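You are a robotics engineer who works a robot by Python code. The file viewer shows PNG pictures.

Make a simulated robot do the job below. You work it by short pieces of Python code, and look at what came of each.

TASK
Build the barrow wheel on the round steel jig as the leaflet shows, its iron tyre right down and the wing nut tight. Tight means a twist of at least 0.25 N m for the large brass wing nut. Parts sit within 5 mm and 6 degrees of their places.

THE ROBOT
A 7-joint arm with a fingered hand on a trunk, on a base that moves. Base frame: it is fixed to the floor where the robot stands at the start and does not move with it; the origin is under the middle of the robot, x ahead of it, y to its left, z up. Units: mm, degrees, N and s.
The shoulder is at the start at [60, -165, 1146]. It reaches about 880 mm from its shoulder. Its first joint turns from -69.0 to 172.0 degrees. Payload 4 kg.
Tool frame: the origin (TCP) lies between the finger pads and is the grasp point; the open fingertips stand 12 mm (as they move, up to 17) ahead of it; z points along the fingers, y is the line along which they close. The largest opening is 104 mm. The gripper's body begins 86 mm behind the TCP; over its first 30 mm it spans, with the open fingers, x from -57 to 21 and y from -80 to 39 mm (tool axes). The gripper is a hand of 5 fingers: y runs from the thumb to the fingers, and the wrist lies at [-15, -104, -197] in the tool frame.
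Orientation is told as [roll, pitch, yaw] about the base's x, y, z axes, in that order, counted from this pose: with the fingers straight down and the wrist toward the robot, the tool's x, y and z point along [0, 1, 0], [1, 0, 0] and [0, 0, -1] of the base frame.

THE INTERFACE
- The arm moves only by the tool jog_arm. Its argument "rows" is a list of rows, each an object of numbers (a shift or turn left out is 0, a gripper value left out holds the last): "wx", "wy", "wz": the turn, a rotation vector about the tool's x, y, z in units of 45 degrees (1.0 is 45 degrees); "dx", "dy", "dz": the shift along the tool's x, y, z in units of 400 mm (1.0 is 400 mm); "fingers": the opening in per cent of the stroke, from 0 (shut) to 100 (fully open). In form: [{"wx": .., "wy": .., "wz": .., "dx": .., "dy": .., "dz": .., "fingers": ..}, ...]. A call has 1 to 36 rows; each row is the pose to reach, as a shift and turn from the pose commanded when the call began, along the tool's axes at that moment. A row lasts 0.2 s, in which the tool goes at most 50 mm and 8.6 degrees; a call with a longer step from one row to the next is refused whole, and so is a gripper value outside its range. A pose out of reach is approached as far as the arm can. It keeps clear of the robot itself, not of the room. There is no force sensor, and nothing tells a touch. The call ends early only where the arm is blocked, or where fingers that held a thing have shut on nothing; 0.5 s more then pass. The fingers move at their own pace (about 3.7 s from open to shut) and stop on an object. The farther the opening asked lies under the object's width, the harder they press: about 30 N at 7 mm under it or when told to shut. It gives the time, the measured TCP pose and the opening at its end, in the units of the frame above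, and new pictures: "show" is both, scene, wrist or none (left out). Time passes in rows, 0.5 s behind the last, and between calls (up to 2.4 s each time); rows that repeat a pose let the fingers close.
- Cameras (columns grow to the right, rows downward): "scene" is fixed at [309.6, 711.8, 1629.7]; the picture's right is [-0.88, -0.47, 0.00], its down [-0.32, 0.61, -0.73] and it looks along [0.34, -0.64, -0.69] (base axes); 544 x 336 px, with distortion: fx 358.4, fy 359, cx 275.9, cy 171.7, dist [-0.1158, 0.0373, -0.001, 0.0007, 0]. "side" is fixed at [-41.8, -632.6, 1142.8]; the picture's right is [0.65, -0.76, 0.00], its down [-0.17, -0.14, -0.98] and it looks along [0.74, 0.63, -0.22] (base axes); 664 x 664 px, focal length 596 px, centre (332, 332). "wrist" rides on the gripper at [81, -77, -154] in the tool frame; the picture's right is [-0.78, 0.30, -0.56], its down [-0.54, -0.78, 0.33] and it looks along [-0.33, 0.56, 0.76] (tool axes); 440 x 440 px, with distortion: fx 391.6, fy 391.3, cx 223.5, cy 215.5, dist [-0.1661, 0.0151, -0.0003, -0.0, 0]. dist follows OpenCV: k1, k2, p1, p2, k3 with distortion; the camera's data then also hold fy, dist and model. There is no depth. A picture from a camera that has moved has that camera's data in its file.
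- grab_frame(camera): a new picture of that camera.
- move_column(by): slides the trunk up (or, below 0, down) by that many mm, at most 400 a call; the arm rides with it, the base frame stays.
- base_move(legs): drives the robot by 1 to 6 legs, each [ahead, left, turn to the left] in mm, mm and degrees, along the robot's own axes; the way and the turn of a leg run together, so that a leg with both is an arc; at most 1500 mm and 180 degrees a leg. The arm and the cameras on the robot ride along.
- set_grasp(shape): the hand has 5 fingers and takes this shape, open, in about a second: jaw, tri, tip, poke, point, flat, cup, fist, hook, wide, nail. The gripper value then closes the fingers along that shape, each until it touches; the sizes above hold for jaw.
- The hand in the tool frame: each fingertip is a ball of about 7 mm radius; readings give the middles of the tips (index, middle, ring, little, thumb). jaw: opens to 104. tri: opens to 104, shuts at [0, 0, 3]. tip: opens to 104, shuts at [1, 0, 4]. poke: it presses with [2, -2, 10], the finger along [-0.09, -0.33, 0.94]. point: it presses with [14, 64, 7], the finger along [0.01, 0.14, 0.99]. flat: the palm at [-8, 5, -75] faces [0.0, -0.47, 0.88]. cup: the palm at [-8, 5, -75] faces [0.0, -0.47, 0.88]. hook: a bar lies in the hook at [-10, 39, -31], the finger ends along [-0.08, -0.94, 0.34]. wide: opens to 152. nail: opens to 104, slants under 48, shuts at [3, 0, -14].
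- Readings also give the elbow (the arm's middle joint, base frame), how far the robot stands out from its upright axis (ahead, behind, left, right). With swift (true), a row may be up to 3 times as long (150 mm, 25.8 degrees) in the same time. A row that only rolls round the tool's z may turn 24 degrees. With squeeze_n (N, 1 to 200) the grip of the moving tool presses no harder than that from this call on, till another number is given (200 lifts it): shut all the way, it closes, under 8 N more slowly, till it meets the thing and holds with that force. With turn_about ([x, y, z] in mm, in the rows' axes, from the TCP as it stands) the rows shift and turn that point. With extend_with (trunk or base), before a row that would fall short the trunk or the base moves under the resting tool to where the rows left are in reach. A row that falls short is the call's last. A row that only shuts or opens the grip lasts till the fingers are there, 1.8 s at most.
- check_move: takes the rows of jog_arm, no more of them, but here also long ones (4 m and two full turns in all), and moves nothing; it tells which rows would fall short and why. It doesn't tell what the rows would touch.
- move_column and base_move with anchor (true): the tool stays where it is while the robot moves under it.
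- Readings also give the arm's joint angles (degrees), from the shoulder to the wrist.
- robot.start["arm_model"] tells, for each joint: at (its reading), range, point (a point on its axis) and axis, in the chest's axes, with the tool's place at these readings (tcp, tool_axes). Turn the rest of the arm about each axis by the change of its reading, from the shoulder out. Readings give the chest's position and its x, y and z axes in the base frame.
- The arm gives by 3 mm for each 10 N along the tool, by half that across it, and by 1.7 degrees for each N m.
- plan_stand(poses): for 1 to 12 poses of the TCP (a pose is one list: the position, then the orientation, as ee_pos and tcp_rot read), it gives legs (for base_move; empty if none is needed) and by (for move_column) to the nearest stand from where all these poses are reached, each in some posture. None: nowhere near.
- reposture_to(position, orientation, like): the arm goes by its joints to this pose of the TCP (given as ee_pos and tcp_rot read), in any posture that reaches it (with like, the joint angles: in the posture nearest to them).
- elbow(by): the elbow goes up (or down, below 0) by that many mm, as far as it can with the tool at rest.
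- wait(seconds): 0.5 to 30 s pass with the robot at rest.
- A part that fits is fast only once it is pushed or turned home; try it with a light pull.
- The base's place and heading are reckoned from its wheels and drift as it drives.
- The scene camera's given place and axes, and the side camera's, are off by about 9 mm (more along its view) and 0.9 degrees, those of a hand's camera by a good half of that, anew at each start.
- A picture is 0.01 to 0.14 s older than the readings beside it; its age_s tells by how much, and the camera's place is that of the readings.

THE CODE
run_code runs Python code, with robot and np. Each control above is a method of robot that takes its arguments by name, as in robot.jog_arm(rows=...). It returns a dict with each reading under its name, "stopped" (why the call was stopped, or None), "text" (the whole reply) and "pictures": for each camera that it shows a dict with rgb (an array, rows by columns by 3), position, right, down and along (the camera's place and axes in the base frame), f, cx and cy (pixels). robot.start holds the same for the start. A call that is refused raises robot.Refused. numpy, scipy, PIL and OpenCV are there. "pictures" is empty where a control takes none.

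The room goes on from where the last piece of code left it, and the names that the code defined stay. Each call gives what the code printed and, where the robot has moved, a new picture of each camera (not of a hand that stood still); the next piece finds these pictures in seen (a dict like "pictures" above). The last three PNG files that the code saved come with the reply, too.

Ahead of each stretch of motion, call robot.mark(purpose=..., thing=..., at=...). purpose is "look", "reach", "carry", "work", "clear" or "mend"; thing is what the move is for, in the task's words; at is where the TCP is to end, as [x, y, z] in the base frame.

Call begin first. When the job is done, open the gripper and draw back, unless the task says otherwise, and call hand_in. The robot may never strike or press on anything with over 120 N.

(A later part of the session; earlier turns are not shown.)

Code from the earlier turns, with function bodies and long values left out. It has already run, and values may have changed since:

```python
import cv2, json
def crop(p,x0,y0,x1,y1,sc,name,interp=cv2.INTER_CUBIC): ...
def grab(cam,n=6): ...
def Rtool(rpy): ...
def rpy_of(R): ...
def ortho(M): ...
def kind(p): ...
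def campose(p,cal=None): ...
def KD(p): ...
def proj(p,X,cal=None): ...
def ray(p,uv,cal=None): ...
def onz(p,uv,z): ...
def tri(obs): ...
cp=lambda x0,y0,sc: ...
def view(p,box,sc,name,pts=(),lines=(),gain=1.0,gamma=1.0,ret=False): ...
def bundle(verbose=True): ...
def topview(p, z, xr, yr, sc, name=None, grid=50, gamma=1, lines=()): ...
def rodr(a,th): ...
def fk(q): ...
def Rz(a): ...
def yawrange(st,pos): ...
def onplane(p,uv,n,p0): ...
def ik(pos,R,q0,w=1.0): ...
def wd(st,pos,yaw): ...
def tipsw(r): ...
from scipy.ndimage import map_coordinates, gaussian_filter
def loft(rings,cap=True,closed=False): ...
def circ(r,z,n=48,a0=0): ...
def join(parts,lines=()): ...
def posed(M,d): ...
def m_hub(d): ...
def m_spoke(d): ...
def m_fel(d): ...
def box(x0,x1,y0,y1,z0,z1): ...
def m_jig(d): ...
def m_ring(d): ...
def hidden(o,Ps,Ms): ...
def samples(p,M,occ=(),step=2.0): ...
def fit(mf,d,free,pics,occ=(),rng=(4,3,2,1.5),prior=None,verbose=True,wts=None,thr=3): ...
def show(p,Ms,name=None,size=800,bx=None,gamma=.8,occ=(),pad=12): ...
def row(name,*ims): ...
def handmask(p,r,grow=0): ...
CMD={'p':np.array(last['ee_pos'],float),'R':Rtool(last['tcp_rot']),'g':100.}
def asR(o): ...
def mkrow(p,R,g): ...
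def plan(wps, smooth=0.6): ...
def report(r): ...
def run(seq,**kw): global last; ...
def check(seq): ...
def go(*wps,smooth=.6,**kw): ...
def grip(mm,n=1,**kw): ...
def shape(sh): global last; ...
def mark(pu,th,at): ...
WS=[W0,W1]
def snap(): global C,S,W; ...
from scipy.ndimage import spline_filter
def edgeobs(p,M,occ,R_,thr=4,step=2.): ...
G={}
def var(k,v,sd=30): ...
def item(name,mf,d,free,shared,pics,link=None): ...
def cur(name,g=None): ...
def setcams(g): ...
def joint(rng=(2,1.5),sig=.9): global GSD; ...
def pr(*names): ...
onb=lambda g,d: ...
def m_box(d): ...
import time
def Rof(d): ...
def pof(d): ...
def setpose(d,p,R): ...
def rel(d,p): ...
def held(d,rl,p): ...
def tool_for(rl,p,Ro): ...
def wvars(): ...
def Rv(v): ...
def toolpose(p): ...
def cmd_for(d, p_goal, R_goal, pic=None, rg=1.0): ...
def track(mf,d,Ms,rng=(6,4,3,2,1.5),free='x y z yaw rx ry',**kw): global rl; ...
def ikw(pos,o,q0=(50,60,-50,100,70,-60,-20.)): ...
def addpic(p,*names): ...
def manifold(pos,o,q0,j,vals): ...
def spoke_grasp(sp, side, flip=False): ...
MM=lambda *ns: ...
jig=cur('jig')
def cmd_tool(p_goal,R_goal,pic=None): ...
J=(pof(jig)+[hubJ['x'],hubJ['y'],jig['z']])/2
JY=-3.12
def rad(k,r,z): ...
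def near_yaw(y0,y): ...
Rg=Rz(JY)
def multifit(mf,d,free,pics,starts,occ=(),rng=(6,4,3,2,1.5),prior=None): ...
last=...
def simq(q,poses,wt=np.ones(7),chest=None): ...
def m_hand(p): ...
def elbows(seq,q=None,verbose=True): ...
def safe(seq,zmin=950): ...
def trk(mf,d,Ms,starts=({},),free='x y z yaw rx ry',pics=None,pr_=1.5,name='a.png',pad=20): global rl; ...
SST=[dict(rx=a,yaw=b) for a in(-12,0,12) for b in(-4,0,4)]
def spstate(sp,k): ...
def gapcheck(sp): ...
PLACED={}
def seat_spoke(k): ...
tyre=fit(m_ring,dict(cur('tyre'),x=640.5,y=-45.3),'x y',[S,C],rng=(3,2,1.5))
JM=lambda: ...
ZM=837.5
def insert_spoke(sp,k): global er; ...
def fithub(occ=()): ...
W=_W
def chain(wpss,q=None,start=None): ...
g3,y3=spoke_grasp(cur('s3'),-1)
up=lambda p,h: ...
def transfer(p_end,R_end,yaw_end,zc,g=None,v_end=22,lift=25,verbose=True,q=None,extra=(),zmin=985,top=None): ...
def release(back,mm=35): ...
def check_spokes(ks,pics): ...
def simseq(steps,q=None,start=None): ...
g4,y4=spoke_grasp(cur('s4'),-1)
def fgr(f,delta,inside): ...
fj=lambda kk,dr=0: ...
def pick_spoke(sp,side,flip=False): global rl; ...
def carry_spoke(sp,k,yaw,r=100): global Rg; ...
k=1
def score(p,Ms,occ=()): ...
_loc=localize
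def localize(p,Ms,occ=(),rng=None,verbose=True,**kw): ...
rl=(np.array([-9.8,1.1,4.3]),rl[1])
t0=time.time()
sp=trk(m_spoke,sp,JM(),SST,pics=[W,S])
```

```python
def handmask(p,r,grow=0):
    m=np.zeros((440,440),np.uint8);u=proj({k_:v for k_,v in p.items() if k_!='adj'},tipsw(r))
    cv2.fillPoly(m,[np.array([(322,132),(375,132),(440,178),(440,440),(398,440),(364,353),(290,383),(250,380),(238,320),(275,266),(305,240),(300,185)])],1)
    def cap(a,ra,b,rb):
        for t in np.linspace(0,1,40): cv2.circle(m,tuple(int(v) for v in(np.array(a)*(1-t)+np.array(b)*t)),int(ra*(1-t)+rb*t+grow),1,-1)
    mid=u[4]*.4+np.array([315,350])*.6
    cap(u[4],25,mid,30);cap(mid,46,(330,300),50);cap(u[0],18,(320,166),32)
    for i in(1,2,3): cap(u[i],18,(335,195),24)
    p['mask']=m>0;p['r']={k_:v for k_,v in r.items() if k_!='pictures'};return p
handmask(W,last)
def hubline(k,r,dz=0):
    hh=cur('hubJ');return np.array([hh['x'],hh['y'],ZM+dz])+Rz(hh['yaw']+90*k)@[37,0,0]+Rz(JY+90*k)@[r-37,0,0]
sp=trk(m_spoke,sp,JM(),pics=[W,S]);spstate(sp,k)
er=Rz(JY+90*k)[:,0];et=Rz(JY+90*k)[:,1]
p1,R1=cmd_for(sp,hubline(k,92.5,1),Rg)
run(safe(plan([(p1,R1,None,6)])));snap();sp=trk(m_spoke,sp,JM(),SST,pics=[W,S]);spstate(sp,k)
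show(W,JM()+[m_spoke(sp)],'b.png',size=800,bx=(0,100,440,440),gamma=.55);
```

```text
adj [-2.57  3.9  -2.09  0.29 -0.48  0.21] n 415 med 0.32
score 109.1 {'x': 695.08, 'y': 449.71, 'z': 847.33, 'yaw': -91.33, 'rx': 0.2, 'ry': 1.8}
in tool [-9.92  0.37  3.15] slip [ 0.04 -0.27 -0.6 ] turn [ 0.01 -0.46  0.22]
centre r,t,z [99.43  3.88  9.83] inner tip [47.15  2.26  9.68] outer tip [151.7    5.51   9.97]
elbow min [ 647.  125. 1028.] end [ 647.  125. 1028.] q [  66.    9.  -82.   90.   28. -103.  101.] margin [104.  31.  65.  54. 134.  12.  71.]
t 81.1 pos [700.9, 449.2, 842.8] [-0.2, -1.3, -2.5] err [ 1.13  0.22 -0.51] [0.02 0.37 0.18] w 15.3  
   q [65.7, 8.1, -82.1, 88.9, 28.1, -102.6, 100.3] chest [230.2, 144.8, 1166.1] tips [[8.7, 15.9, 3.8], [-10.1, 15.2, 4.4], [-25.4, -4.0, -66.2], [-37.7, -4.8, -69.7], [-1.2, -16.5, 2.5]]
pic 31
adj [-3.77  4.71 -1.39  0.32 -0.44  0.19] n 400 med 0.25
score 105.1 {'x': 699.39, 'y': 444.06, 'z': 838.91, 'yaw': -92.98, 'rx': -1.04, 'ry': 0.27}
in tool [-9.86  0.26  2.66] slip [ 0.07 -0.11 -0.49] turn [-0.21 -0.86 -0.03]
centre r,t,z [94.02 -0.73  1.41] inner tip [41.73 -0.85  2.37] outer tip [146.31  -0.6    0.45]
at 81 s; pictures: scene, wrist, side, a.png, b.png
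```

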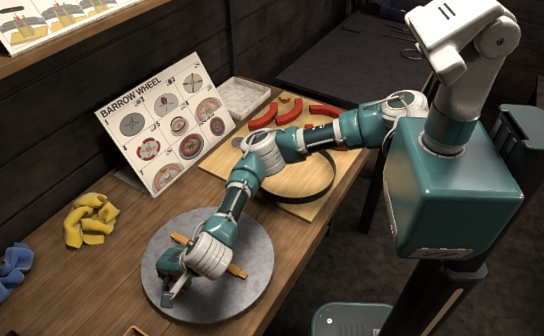

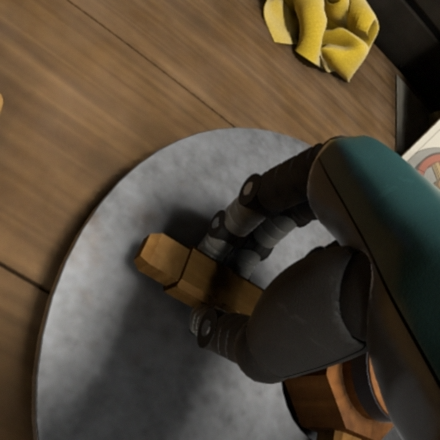

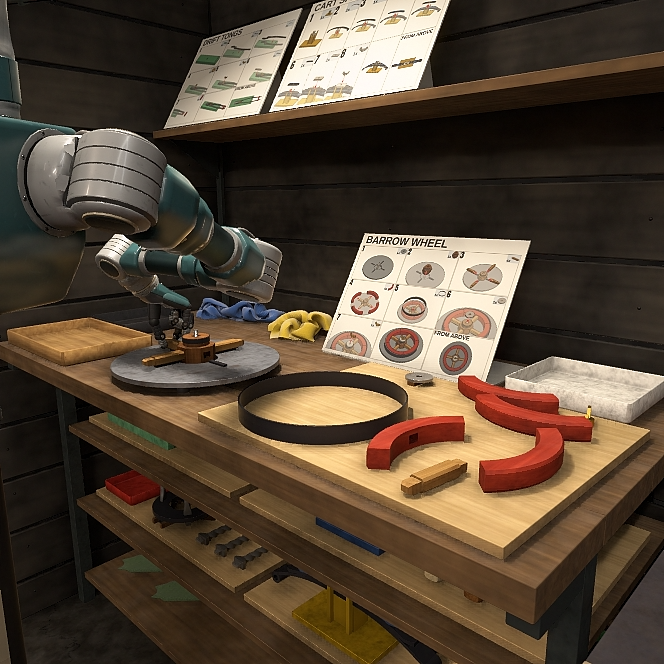

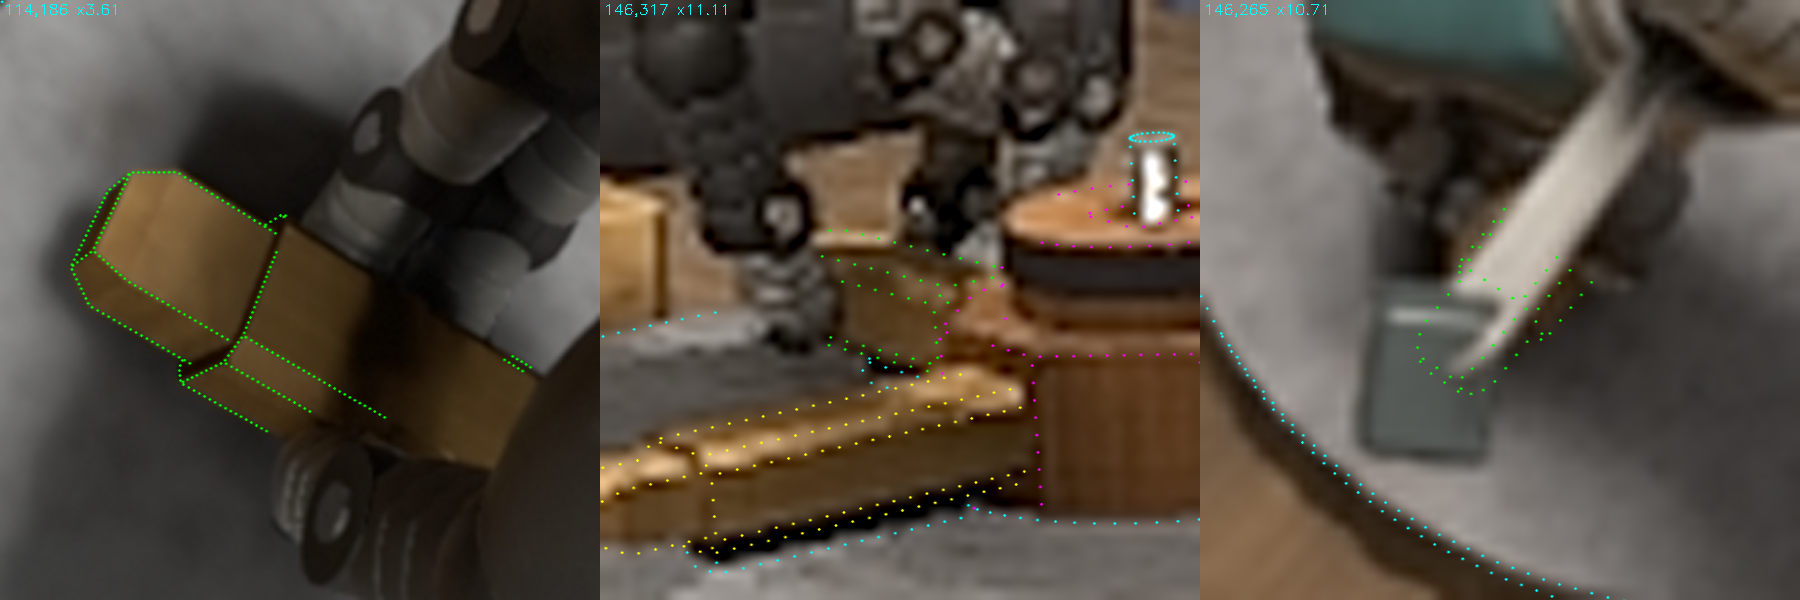

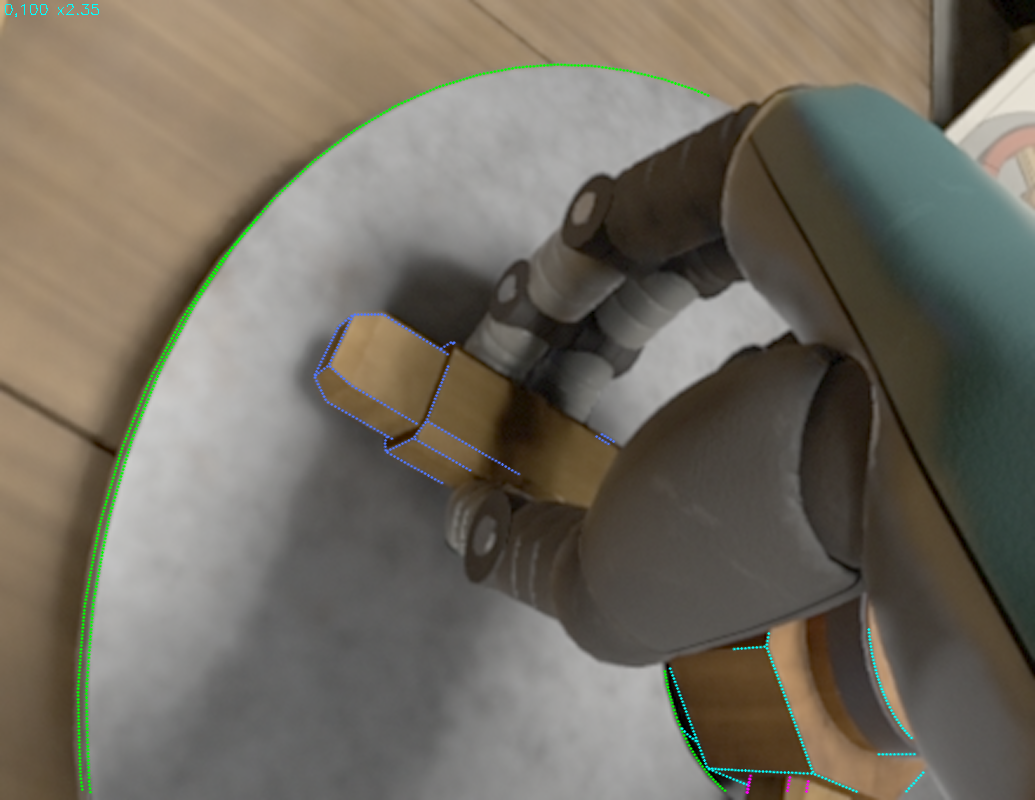

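```python
def localize(p,Ms,occ=(),rng=None,verbose=True,**kw):
    if p.get('gam')!=2:
        im=p['rgb'].astype(float);im=im*np.clip(120/np.median(im[200:400,60:220]),1,2.5)
        p['g']=[spline_filter(gaussian_filter(im[...,c],.5)) for c in range(3)];p['gam']=2
    if rng is not None: return _loc(p,Ms,occ,rng,verbose=verbose,**kw)
    best=None;a0=np.array(p.get('adj',np.zeros(6)))
    for st in [a0]+[np.array([x,y,-2,0,0,0.]) for x,y in((0,0),(2.5,2.5),(-2.5,2.5),(2.5,-2),(-2.5,-2),(0,4))]:
        p['adj']=st.copy();_loc(p,Ms,occ,(4,2.5,1.5,1.5),verbose=False,**kw);sc=score(p,Ms,occ)
        if best is None or sc>best[0]: best=(sc,p['adj'].copy())
    p['adj']=best[1];_loc(p,Ms,occ,(1.5,),verbose=verbose,**kw)
for n in(9,19,28): fit(m_hub,cur('hubJ'),'x y yaw',[WS[n]['S'],WS[n]['C']],occ=MM('jig')+list(PLACED.values()),rng=(2,1.5,1))
localize(W,MM('jig'),JM()[1:]+[m_spoke(sp)]);hh=fithub([m_spoke(sp)])
rl=(np.array([-9.7,1.1,4.0]),rl[1])
e=multifit(m_spoke,held(sp,rl,W),'x y z yaw rx ry',[W],[{}],prior=dict(x=1,y=1,z=1));rl=rel(e,W);print(rl[0]);spstate(e,k)
localize(W,JM(),[m_spoke(sp)]);spstate(held(sp,rl,W),k)
localize(W,MM('hubJ'),[m_spoke(sp)]+MM('jig'),sd=(3,3,2,.05,.05,.05));spstate(held(sp,rl,W),k)
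print('target t',et@(hubline(k,40)-J))
```

```text
{'x': 693.59, 'y': 350.37, 'yaw': -3.55} n 326 med 0.23
{'x': 694.55, 'y': 350.41, 'yaw': -3.57} n 327 med 0.25
{'x': 693.78, 'y': 350.42, 'yaw': -3.58} n 321 med 0.24
adj [-2.    5.6  -0.99  0.15 -0.18 -0.02] n 265 med 0.23
adj [-1.97  5.61 -1.11  0.14 -0.19 -0.02] n 286 med 0.24
{'x': 693.19, 'y': 349.66, 'yaw': -3.36, 'z': 802.74} n 189 med 0.11
score 117.3 {'x': 700.51, 'y': 444.29, 'z': 838.61, 'yaw': -92.68, 'rx': -0.3, 'ry': 0.27}
[-9.77  0.58  3.2 ]
centre r,t,z [94.31 -1.84  1.11] inner tip [42.02 -2.24  1.4 ] outer tip [146.61  -1.43   0.82]
adj [-3.7   4.76 -1.31  0.35 -0.43  0.18] n 391 med 0.27
centre r,t,z [94.24 -1.08  0.89] inner tip [41.94 -1.66  0.99] outer tip [146.53  -0.49   0.8 ]
adj [-2.36  6.03 -1.74  0.01  0.   -0.  ] n 150 med 0.12
centre r,t,z [94.35 -0.95  0.43] inner tip [42.05 -1.37  0.85] outer tip [146.64  -0.53   0.02]
target t 1.1447877704279283
at 81 s; pictures: none, as the robot has not moved
```

```python
G['hubJ.x'],G['hubJ.y'],G['hubJ.yaw']=693.4,350.1,-3.2
localize(W,JM(),[m_spoke(sp)]);sp=held(sp,rl,W);spstate(sp,k)
p1,R1=cmd_for(sp,hubline(k,91,.8),Rg,rg=.7)
run(safe(plan([(p1,R1,None,2.5),(p1-er*6,R1,None,3)])));snap();sp=trk(m_spoke,sp,JM(),SST,pics=[W,S]);spstate(sp,k);
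```

```text
adj [-1.89  5.78 -1.63  0.07 -0.21  0.02] n 441 med 0.2
centre r,t,z [94.34 -2.02  0.73] inner tip [42.05 -2.46  1.09] outer tip [146.64  -1.58   0.38]
elbow min [ 648.  116. 1026.] end [ 648.  116. 1026.] q [  65.   10.  -82.   92.   28. -104.  102.] margin [104.  32.  65.  52. 136.  11.  70.]
t 82.5 pos [697.3, 439.5, 843.1] [0.1, -1.6, -3.1] err [ 0.11 -0.13 -0.32] [ 0.04  0.23 -0.07] w 15.9  
   q [65.1, 9.6, -82.1, 91.5, 27.6, -103.6, 101.3] chest [230.0, 144.7, 1166.1] tips [[8.7, 15.9, 3.8], [-10.1, 15.2, 4.4], [-25.4, -4.0, -66.2], [-37.7, -4.8, -69.7], [0.3, -15.1, 3.4]]
pic 32
adj [-1.3   5.11 -1.89  0.05 -0.14  0.12] n 400 med 0.13
score 116.3 {'x': 697.56, 'y': 434.7, 'z': 838.02, 'yaw': -93.25, 'rx': -0.24, 'ry': 0.41}
in tool [-9.58  0.59  3.08] slip [ 0.18  0.02 -0.12] turn [ 0.46 -0.27  0.29]
centre r,t,z [84.58  0.6   0.52] inner tip [32.28  0.71  0.76] outer tip [136.88   0.48   0.28]
at 83 s; pictures: scene, wrist, side, a.png
```

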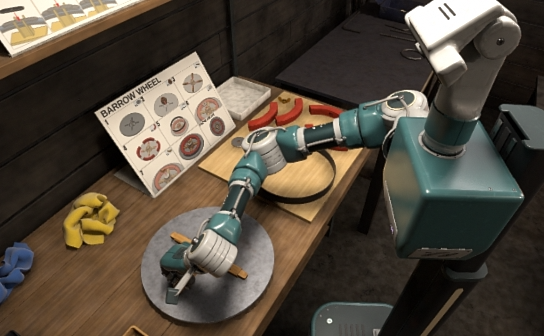

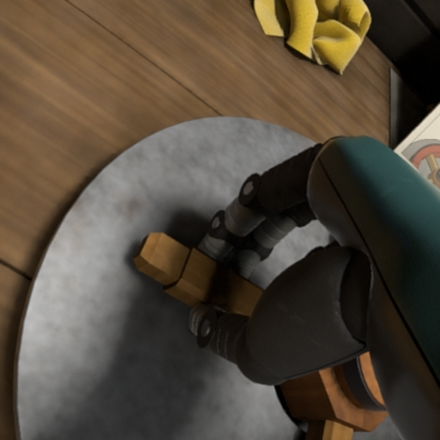

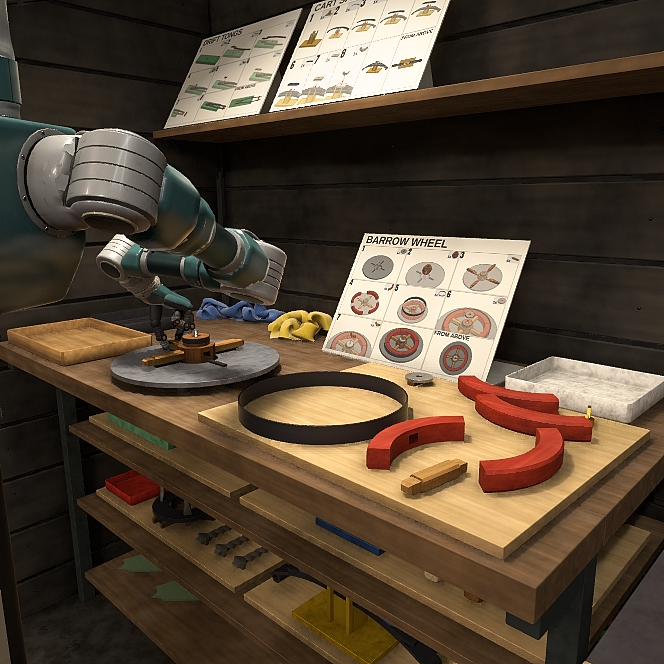

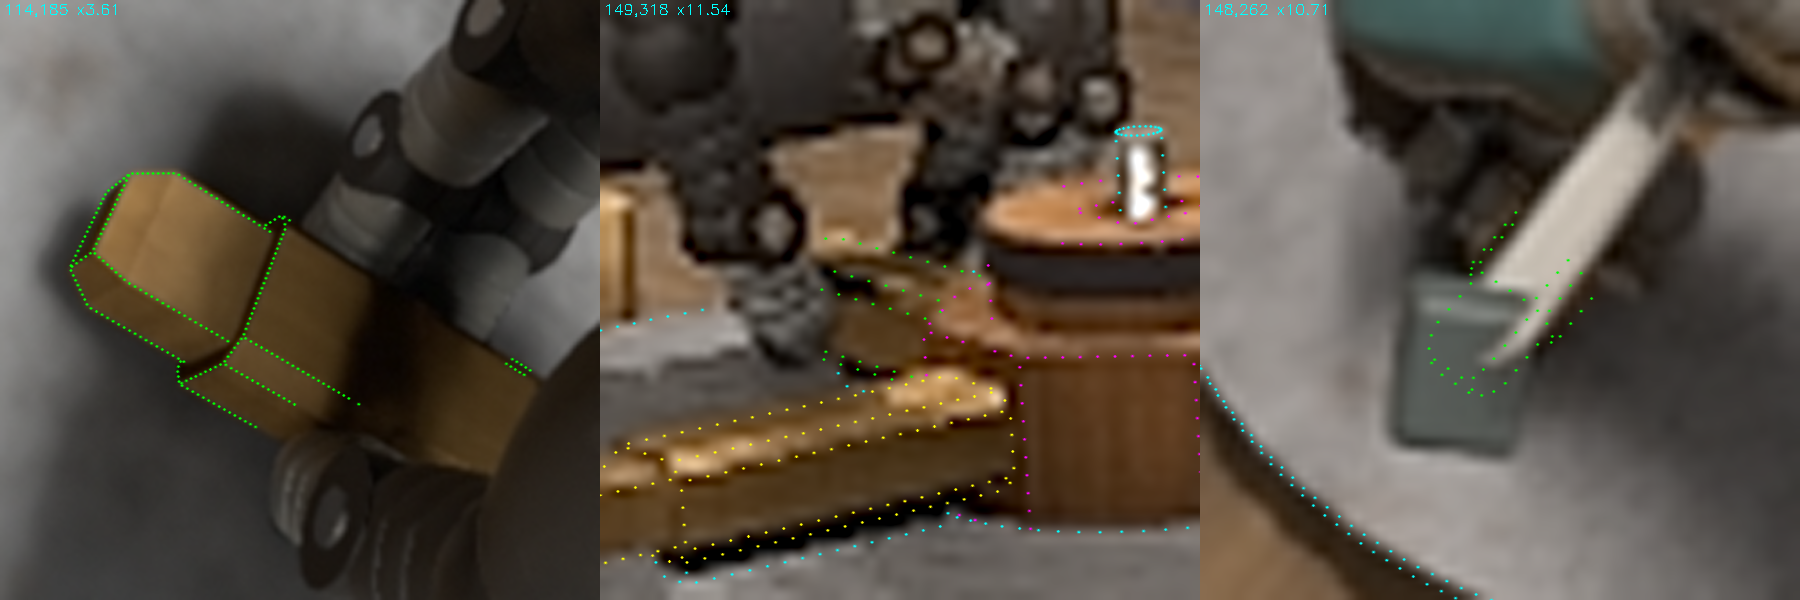

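```python
def push_spoke(sp,k):
    c=spstate(sp,k);mark('work','spoke',CMD['p']-er*(c[0]-68.5))
    run(safe(plan([(CMD['p']-er*(c[0]-68.5+4.5),None,None,4.5)])));snap()
    sp=trk(m_spoke,sp,JM(),[dict(x=er[0]*a+et[0]*b,y=er[1]*a+et[1]*b) for a in(0,2,5) for b in(-1,1)],pr_=3);spstate(sp,k);return sp
sp=push_spoke(sp,k)
```

```text
centre r,t,z [84.58  0.6   0.52] inner tip [32.28  0.71  0.76] outer tip [136.88   0.48   0.28]
elbow min [ 652.   97. 1024.] end [ 652.   97. 1024.] q [  64.   14.  -82.   97.   27. -105.  102.] margin [105.  33.  65.  47. 137.  10.  70.]
t 84.2 pos [696.9, 423.2, 843.3] [0.2, -1.6, -2.8] err [ 0.83  4.12 -0.12] [0.14 0.23 0.23] w 15.9  
   q [65.0, 12.9, -82.7, 95.8, 28.0, -103.9, 102.4] chest [230.6, 145.1, 1167.2] tips [[8.7, 15.9, 3.8], [-10.1, 15.2, 4.4], [-25.4, -4.0, -66.2], [-37.7, -4.8, -69.7], [1.4, -15.9, 3.1]]
pic 33
adj [-1.55  5.08 -2.65  0.14 -0.19  0.07] n 404 med 0.13
score 93.4 {'x': 697.25, 'y': 421.57, 'z': 837.87, 'yaw': -91.11, 'rx': 4.47, 'ry': -0.05}
in tool [-5.49  0.85  3.19] slip [4.09 0.26 0.11] turn [-0.27  4.58 -1.81]
centre r,t,z [71.45  0.19  0.37] inner tip [19.34 -1.64 -3.71] outer tip [123.56   2.02   4.45]
at 84 s; pictures: scene, wrist, side, a.png
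```

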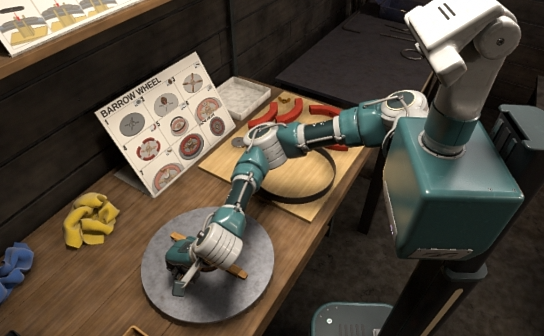

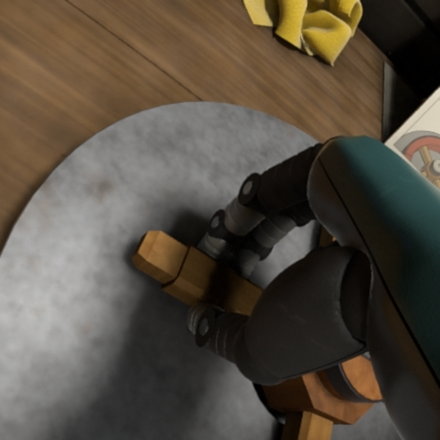

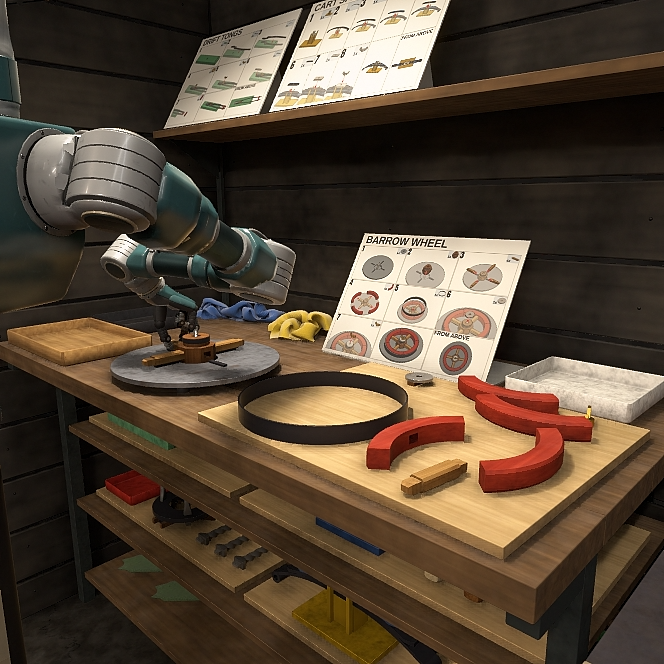

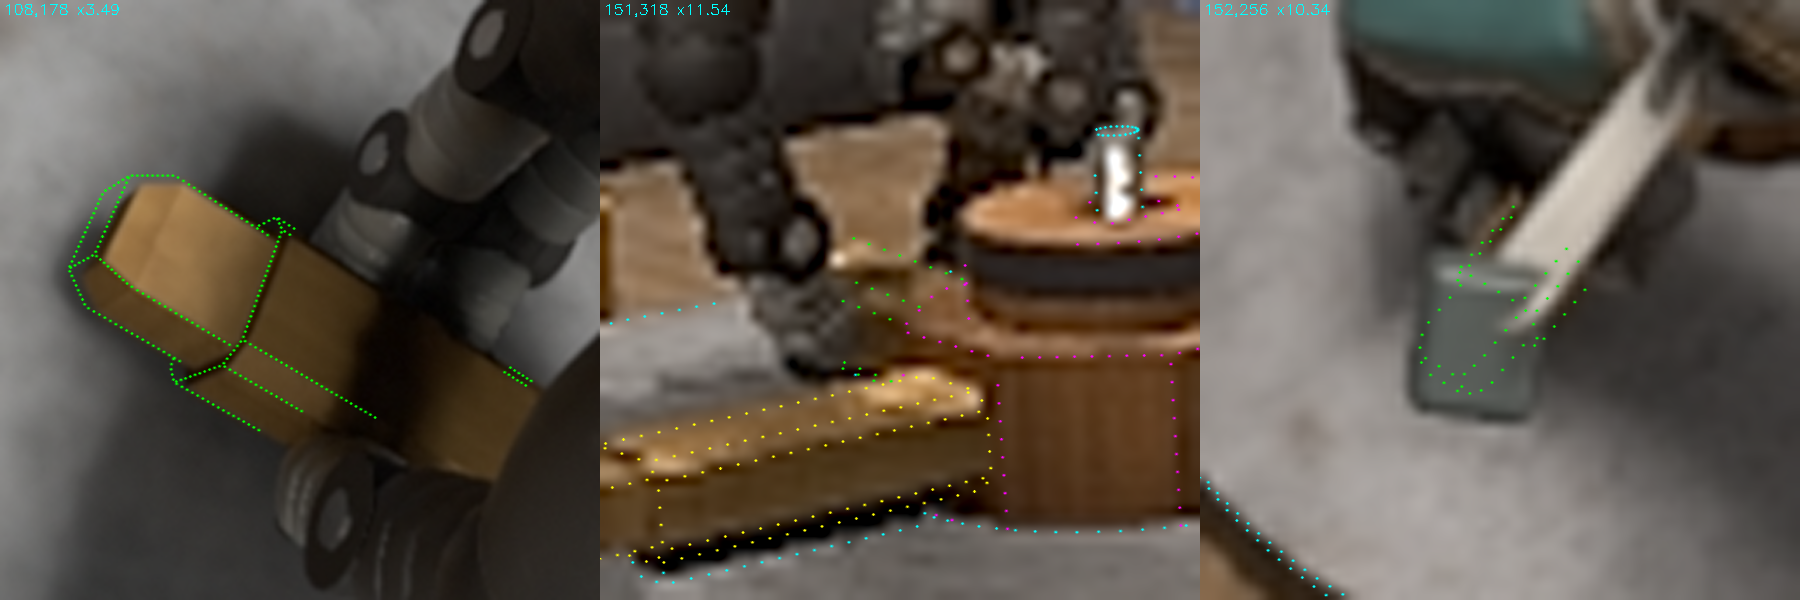

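```python
def multifit(mf,d,free,pics,starts,occ=(),rng=None,prior=None):
    best=None
    for i,st in enumerate([{}]+list(starts)):
        e=fit(mf,{**d,**{k:d[k]+v for k,v in st.items()}},free,pics,occ,(6,4,3,2,1.5) if i==0 else (3,2,1.5,1.5),prior,verbose=False)
        sc=sum(score(p,[mf(e)],occ) for p in pics)
        if best is None or sc>best[0]: best=(sc,e)
    print('score',round(best[0],1),{k:round(float(best[1][k]),2) for k in free.split()});return best[1]
rl=(np.array([-9.3,.6,3.1]),rel(setpose(sp,pof(sp),Rg),W)[1])
sp=trk(m_spoke,sp,JM(),[{},dict(y=1.5)],pics=[W,S],name='b.png');c=spstate(sp,k);assert c[0]<69.8
seat_spoke(1)
mark('clear','spoke',up(CMD['p'],55));release(er*3.5)
sp=fit(m_spoke,cur('s4'),'x y yaw',[S,C],rng=(2,1.5));assert np.linalg.norm(pof(sp)-pof(cur('s4')))<3;sp=cur('s4')
seq,_=transfer(up(g4,42)+[1,2,0],asR(y4),y4,912,extra=[g4]);safe(seq)
mark('reach','spoke',g4);run(seq);CMD['yaw']=y4;snap();print(last['elbow'])
localize(W,MM('s4','board','fA','fB')+[m_ring(tyre)]);sp=fit(m_spoke,sp,'x y yaw',[W],rng=(3,2,1.5));print(rel(sp,W)[0])
check_spokes([0,1,2],[S,C])
row('a.png',show(W,[m_spoke(sp),m_ring(tyre)]+MM('fA','fB'),size=700,bx=(0,0,440,440)),show(C,JM(),size=700,bx=(160,210,260,300)));
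```

```text
adj [-1.55  5.08 -2.65  0.14 -0.19  0.07] n 404 med 0.13
score 116.1 {'x': 696.76, 'y': 418.69, 'z': 838.33, 'yaw': -93.68, 'rx': -0.53, 'ry': 0.32}
in tool [-8.39  0.51  2.71] slip [ 0.91 -0.09 -0.39] turn [ 0.29 -0.57  0.54]
centre r,t,z [68.55  0.52  0.83] inner tip [16.25  1.03  1.33] outer tip [120.84   0.01   0.32]
t 85.8 pos [698.6, 421.1, 842.4] [0.1, -1.5, -3.0] err [ 2.33 -1.48 -1.02] [0.05 0.33 0.03] w 36.4  
   q [65.0, 12.4, -82.6, 95.0, 28.0, -104.0, 102.2] chest [228.8, 143.1, 1167.0] tips [[8.6, 24.9, 4.1], [-7.9, 25.7, 4.3], [-24.7, -6.5, -56.3], [-37.5, -7.9, -63.0], [-0.1, -26.2, 3.2]]
{'x': 537.56, 'y': -312.51, 'yaw': -11.61} n 330 med 0.23
path: rows 29 bow 70 f [1 1] elbow z 1029 q [  84.  132. -116.   91.  134.  -70. -114.] margin [86. 10. 31. 19. 28.  6. 58.]
elbow min [ 652.  100. 1029.] end [ 255. -303. 1203.] q [  80.  135. -108.   94.  135.  -74. -111.] margin [90. 10. 39. 19. 28.  6. 61.]
t 92.8 pos [531.1, -308.5, 869.2] [0.1, 0.0, 78.0] err [1.22 0.01 0.23] [ 0.02  0.1  -0.28] w 35.9  
   q [80.0, 135.7, -106.9, 95.8, 133.6, -73.7, -109.0] chest [227.7, 139.1, 1165.4] tips [[8.6, 24.9, 4.1], [-8.7, 23.9, 3.9], [-24.7, -6.5, -56.3], [-36.0, -7.6, -61.9], [-0.1, -26.2, 3.2]]
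pic 34
[246.0, -304.0, 1199.3]
adj [-3.92 -3.76 -1.24 -0.03  0.   -0.22] n 919 med 0.24
{'x': 537.45, 'y': -312.27, 'yaw': -11.75} n 362 med 0.1
[-10.78   3.61  46.54]
0 centre r,t,z [68.57 -0.11  0.  ] inner tip [16.27 -0.35  0.  ] outer tip [120.87   0.13   0.  ]
1 centre r,t,z [68.68 -1.72  0.  ] inner tip [16.42  0.24  0.  ] outer tip [120.94  -3.68   0.  ]
2 centre r,t,z [69.   -0.35  0.  ] inner tip [16.7   0.03  0.  ] outer tip [121.29  -0.72   0.  ]
at 93 s; pictures: scene, wrist, side, b.png, a.png
```

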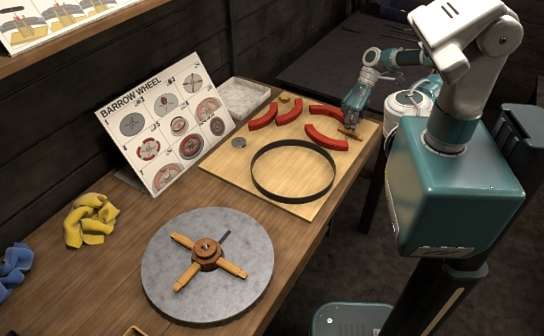

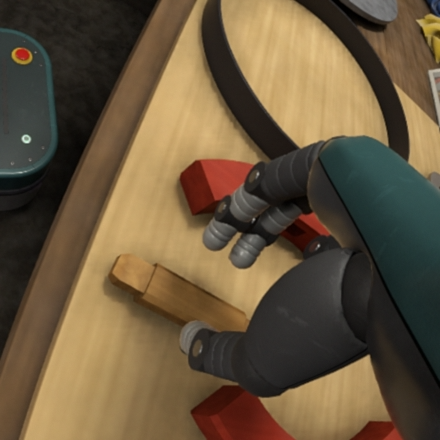

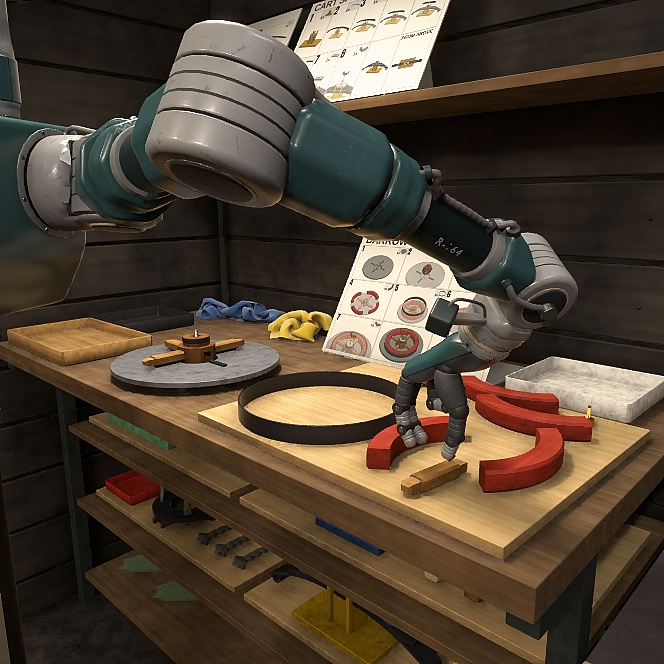

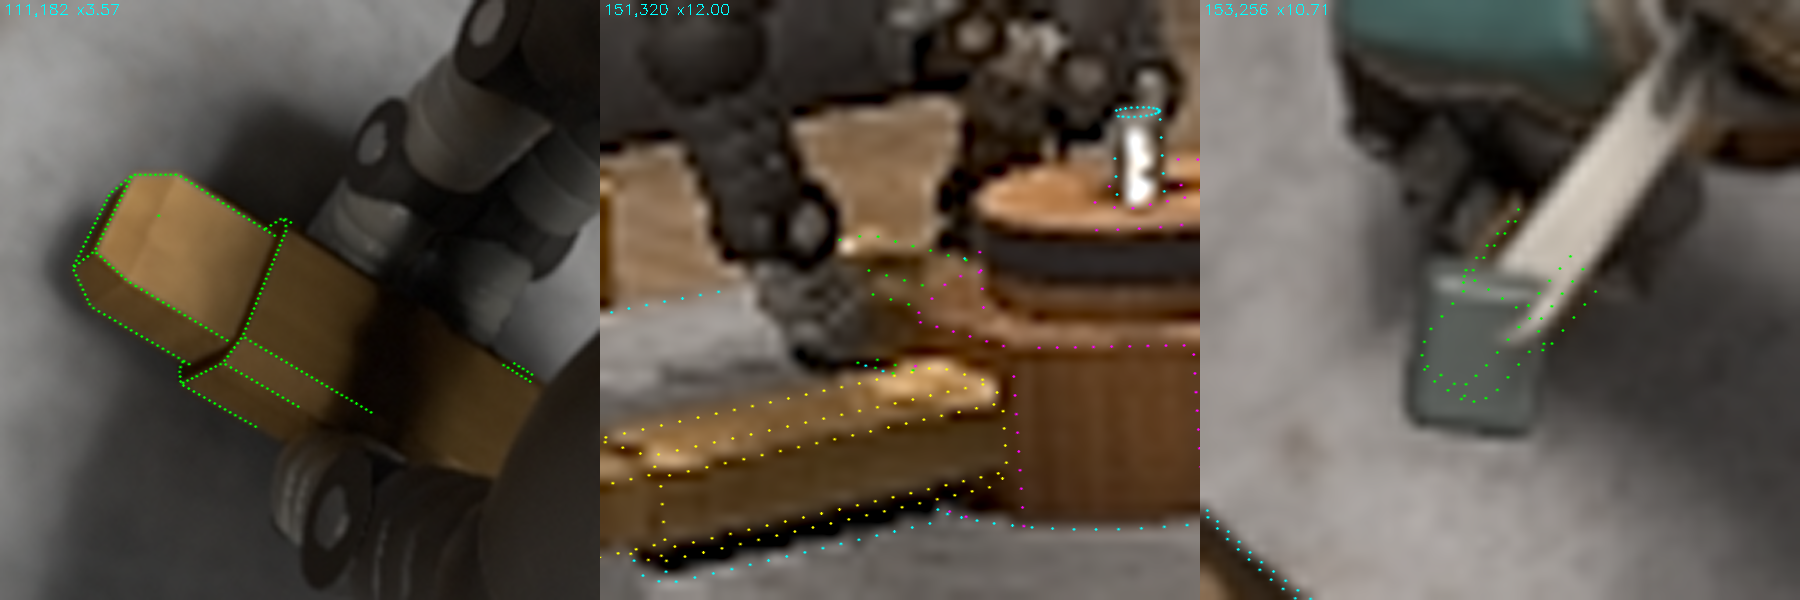

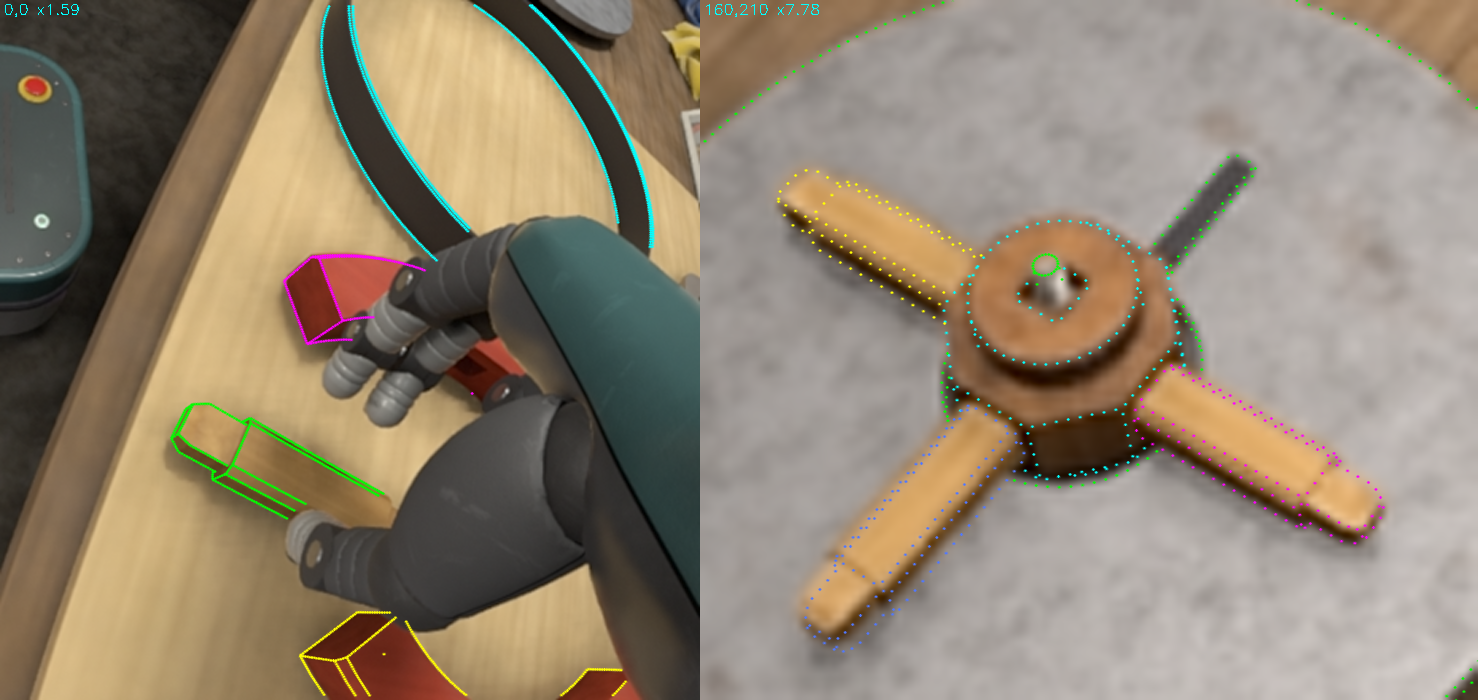

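```python
for kk,e in check_spokes([0,1,2],[S,C]).items(): PLACED['s%d'%kk]=m_spoke(e)
hh=fit(m_hub,cur('hubJ'),'x y yaw',[S,C],occ=MM('jig')+list(PLACED.values()),rng=(2,1.5,1));G['hubJ.x'],G['hubJ.y'],G['hubJ.yaw']=hh['x']-.1,hh['y']-.1,hh['yaw']+.4
sp=pick_spoke(sp,-1);assert 10<last['gripper_width']<22
k=3;carry_spoke(sp,k,177,r=102);print(last['elbow'])
sp=trk(m_spoke,sp,JM(),SST);spstate(sp,k);
show(W,JM()+[m_spoke(sp)],'b.png',size=700,bx=(0,100,440,440),gamma=.55);
```

```text
0 centre r,t,z [68.57 -0.11  0.  ] inner tip [16.27 -0.35  0.  ] outer tip [120.87   0.13   0.  ]
1 centre r,t,z [68.68 -1.72  0.  ] inner tip [16.42  0.24  0.  ] outer tip [120.94  -3.68   0.  ]
2 centre r,t,z [69.   -0.35  0.  ] inner tip [16.7   0.03  0.  ] outer tip [121.29  -0.72   0.  ]
{'x': 694.04, 'y': 349.85, 'yaw': -3.89} n 319 med 0.26
elbow min [ 264. -311. 1179.] end [ 264. -311. 1179.] q [  84.  133. -115.   92.  133.  -70. -113.] margin [86. 12. 32. 49. 30. 41. 59.]
t 94.0 pos [531.8, -306.7, 827.9] [0.1, -0.2, 78.5] err [-0.17  0.23  0.2 ] [ 0.17  0.17 -0.24] w 35.9  
   q [83.7, 133.3, -114.1, 93.6, 132.4, -70.1, -111.8] chest [227.9, 139.0, 1165.4] tips [[8.6, 24.9, 4.1], [-8.7, 23.9, 3.9], [-24.7, -6.5, -56.3], [-36.0, -7.6, -61.9], [-0.1, -26.2, 3.2]]
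t 95.3 pos [531.9, -306.6, 828.1] [0.0, -0.2, 78.5] err [-0.07  0.33  0.4 ] [ 0.15  0.07 -0.24] w 18.7  
   q [83.7, 133.3, -114.1, 93.7, 132.3, -70.1, -111.7] chest [227.9, 139.0, 1165.4] tips [[7.9, 16.0, 3.6], [-10.0, 15.8, 2.8], [-24.8, -6.6, -60.9], [-36.3, -8.4, -66.9], [1.5, -16.3, 1.0]]
pic 35
score 83.0 {'x': 539.85, 'y': -308.71, 'z': 815.48, 'yaw': -14.14, 'rx': -3.07, 'ry': 0.88}
[-12.36   4.45  11.45]
path: rows 21 bow 0 f [0.33 0.67] elbow z 1101 q [  76.   39.  -88.   85.  115.  -95. -109.] margin [86. 11. 34. 24. 30. 18. 60.]
elbow min [ 678.  -46. 1101.] end [ 678.  -46. 1101.] q [  76.   39.  -88.   85.  115.  -95. -109.] margin [86. 11. 34. 24. 30. 18. 60.]
t 100.8 pos [690.7, 233.6, 858.6] [-0.4, 0.0, 179.4] err [-1.78 -0.24  0.12] [ 0.3  -0.07 -0.36] w 18.1  
   q [75.7, 39.0, -86.7, 86.1, 114.4, -94.7, -107.9] chest [229.8, 141.4, 1166.1] tips [[8.6, 15.2, 4.1], [-9.1, 15.5, 4.9], [-24.8, -4.1, -65.8], [-37.8, -5.3, -71.0], [-1.0, -16.1, 1.5]]
pic 36
[676.5, -48.3, 1100.3]
adj [ 3.92  3.12 -1.7  -0.11  0.17  0.02] n 466 med 0.24
score 120.6 {'x': 693.41, 'y': 248.43, 'z': 852.86, 'yaw': 90.18, 'rx': -1.07, 'ry': -1.11}
in tool [-11.01   2.09   4.81] slip [ 1.36 -2.36 -6.64] turn [-1.91  1.38 -3.17]
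centre r,t,z [101.64   5.4   15.36] inner tip [49.44  2.41 14.38] outer tip [153.85   8.4   16.34]
at 101 s; pictures: scene, wrist, side, a.png, b.png
```

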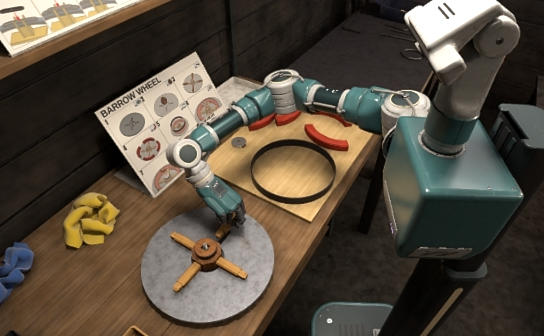

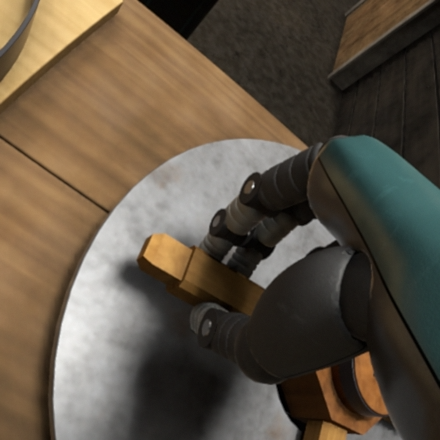

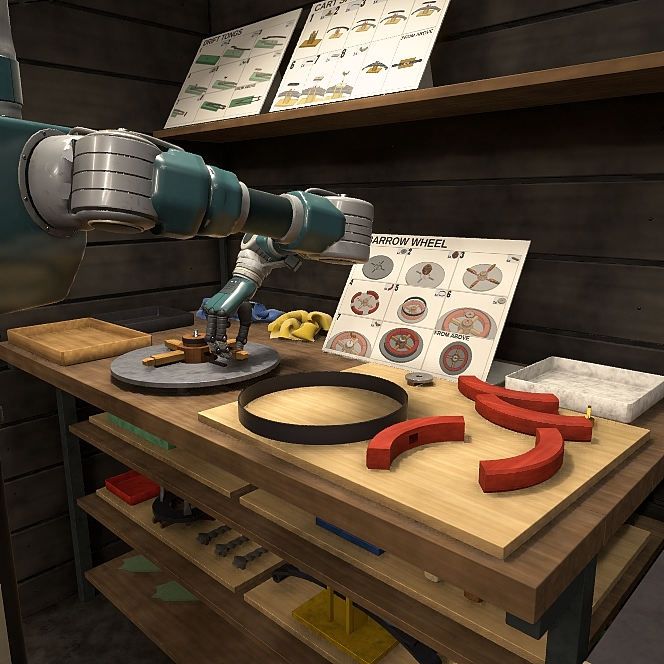

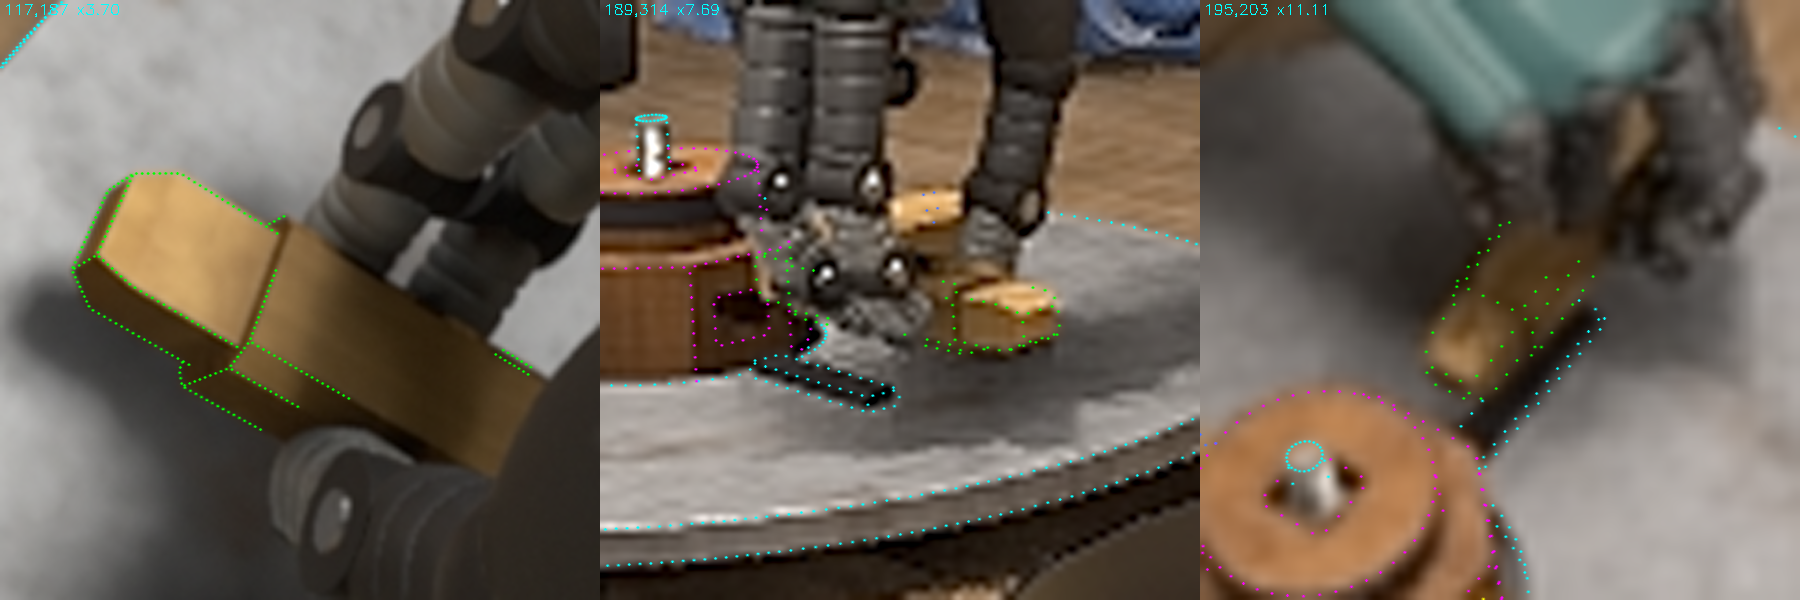

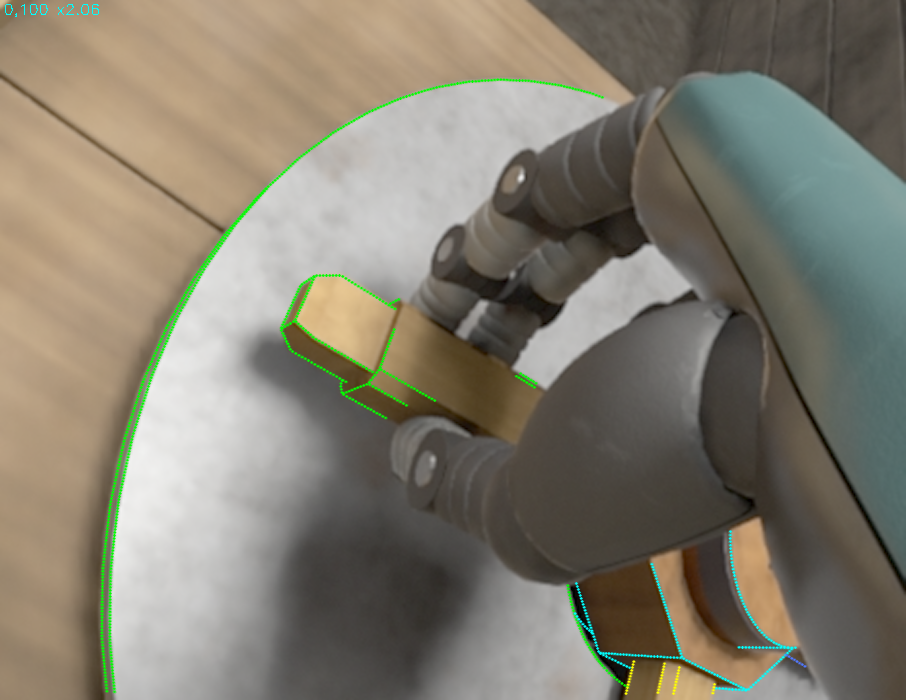

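```python
er=Rz(JY+90*k)[:,0];et=Rz(JY+90*k)[:,1]
hh=fithub([m_spoke(sp)]);G['hubJ.x'],G['hubJ.y'],G['hubJ.yaw']=[(G['hubJ.'+q]+hh[q])/2 for q in('x','y','yaw')]
sp=trk(m_spoke,sp,JM());spstate(sp,k)
p1,R1=cmd_for(sp,hubline(k,93.5,1.2),Rg)
run(safe(plan([(p1,R1,None,8)])));snap();sp=trk(m_spoke,sp,JM(),[{},dict(yaw=3),dict(yaw=-3)]);spstate(sp,k);print('target t',et@(hubline(k,40)-J))
```

```text
adj [ 3.2   2.81 -2.37 -0.04  0.18 -0.07] n 306 med 0.27
{'x': 693.34, 'y': 350.36, 'yaw': -3.57, 'z': 801.8} n 214 med 0.14
adj [ 3.14  2.76 -1.59 -0.04  0.07 -0.08] n 471 med 0.24
score 123.2 {'x': 693.12, 'y': 248.36, 'z': 853.09, 'yaw': 90.06, 'rx': -0.94, 'ry': -1.23}
in tool [-10.98   2.02   4.66] slip [ 0.02 -0.06 -0.15] turn [ 0.03 -0.07  0.03]
centre r,t,z [101.73   5.12  15.59] inner tip [49.51  2.23 14.73] outer tip [153.94   8.    16.45]
elbow min [ 676.  -46. 1089.] end [ 676.  -46. 1089.] q [  74.   39.  -87.   85.  115.  -92. -108.] margin [95. 62. 60. 59. 49. 20. 63.]
t 102.2 pos [687.5, 243.8, 844.0] [-1.1, -1.3, 176.4] err [0.37 1.78 0.13] [ 0.06 -0.   -0.2 ] w 18.1  
   q [73.5, 38.4, -86.2, 84.8, 114.6, -92.2, -107.1] chest [229.8, 141.5, 1166.1] tips [[8.6, 15.2, 4.1], [-9.1, 15.5, 4.9], [-24.8, -4.1, -65.8], [-37.8, -5.3, -71.0], [-1.0, -16.1, 1.5]]
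pic 37
adj [ 4.91  2.25 -2.33 -0.03  0.05 -0.12] n 457 med 0.24
score 123.4 {'x': 689.35, 'y': 256.97, 'z': 837.0, 'yaw': 87.46, 'rx': -0.66, 'ry': 0.06}
in tool [-10.95   2.25   5.2 ] slip [0.03 0.23 0.54] turn [ 0.06  0.52 -0.24]
centre r,t,z [93.34  0.88 -0.5 ] inner tip [41.04  0.35 -1.1 ] outer tip [145.63   1.41   0.1 ]
target t -0.16553681943478407
at 102 s; pictures: scene, wrist, side, a.png
```

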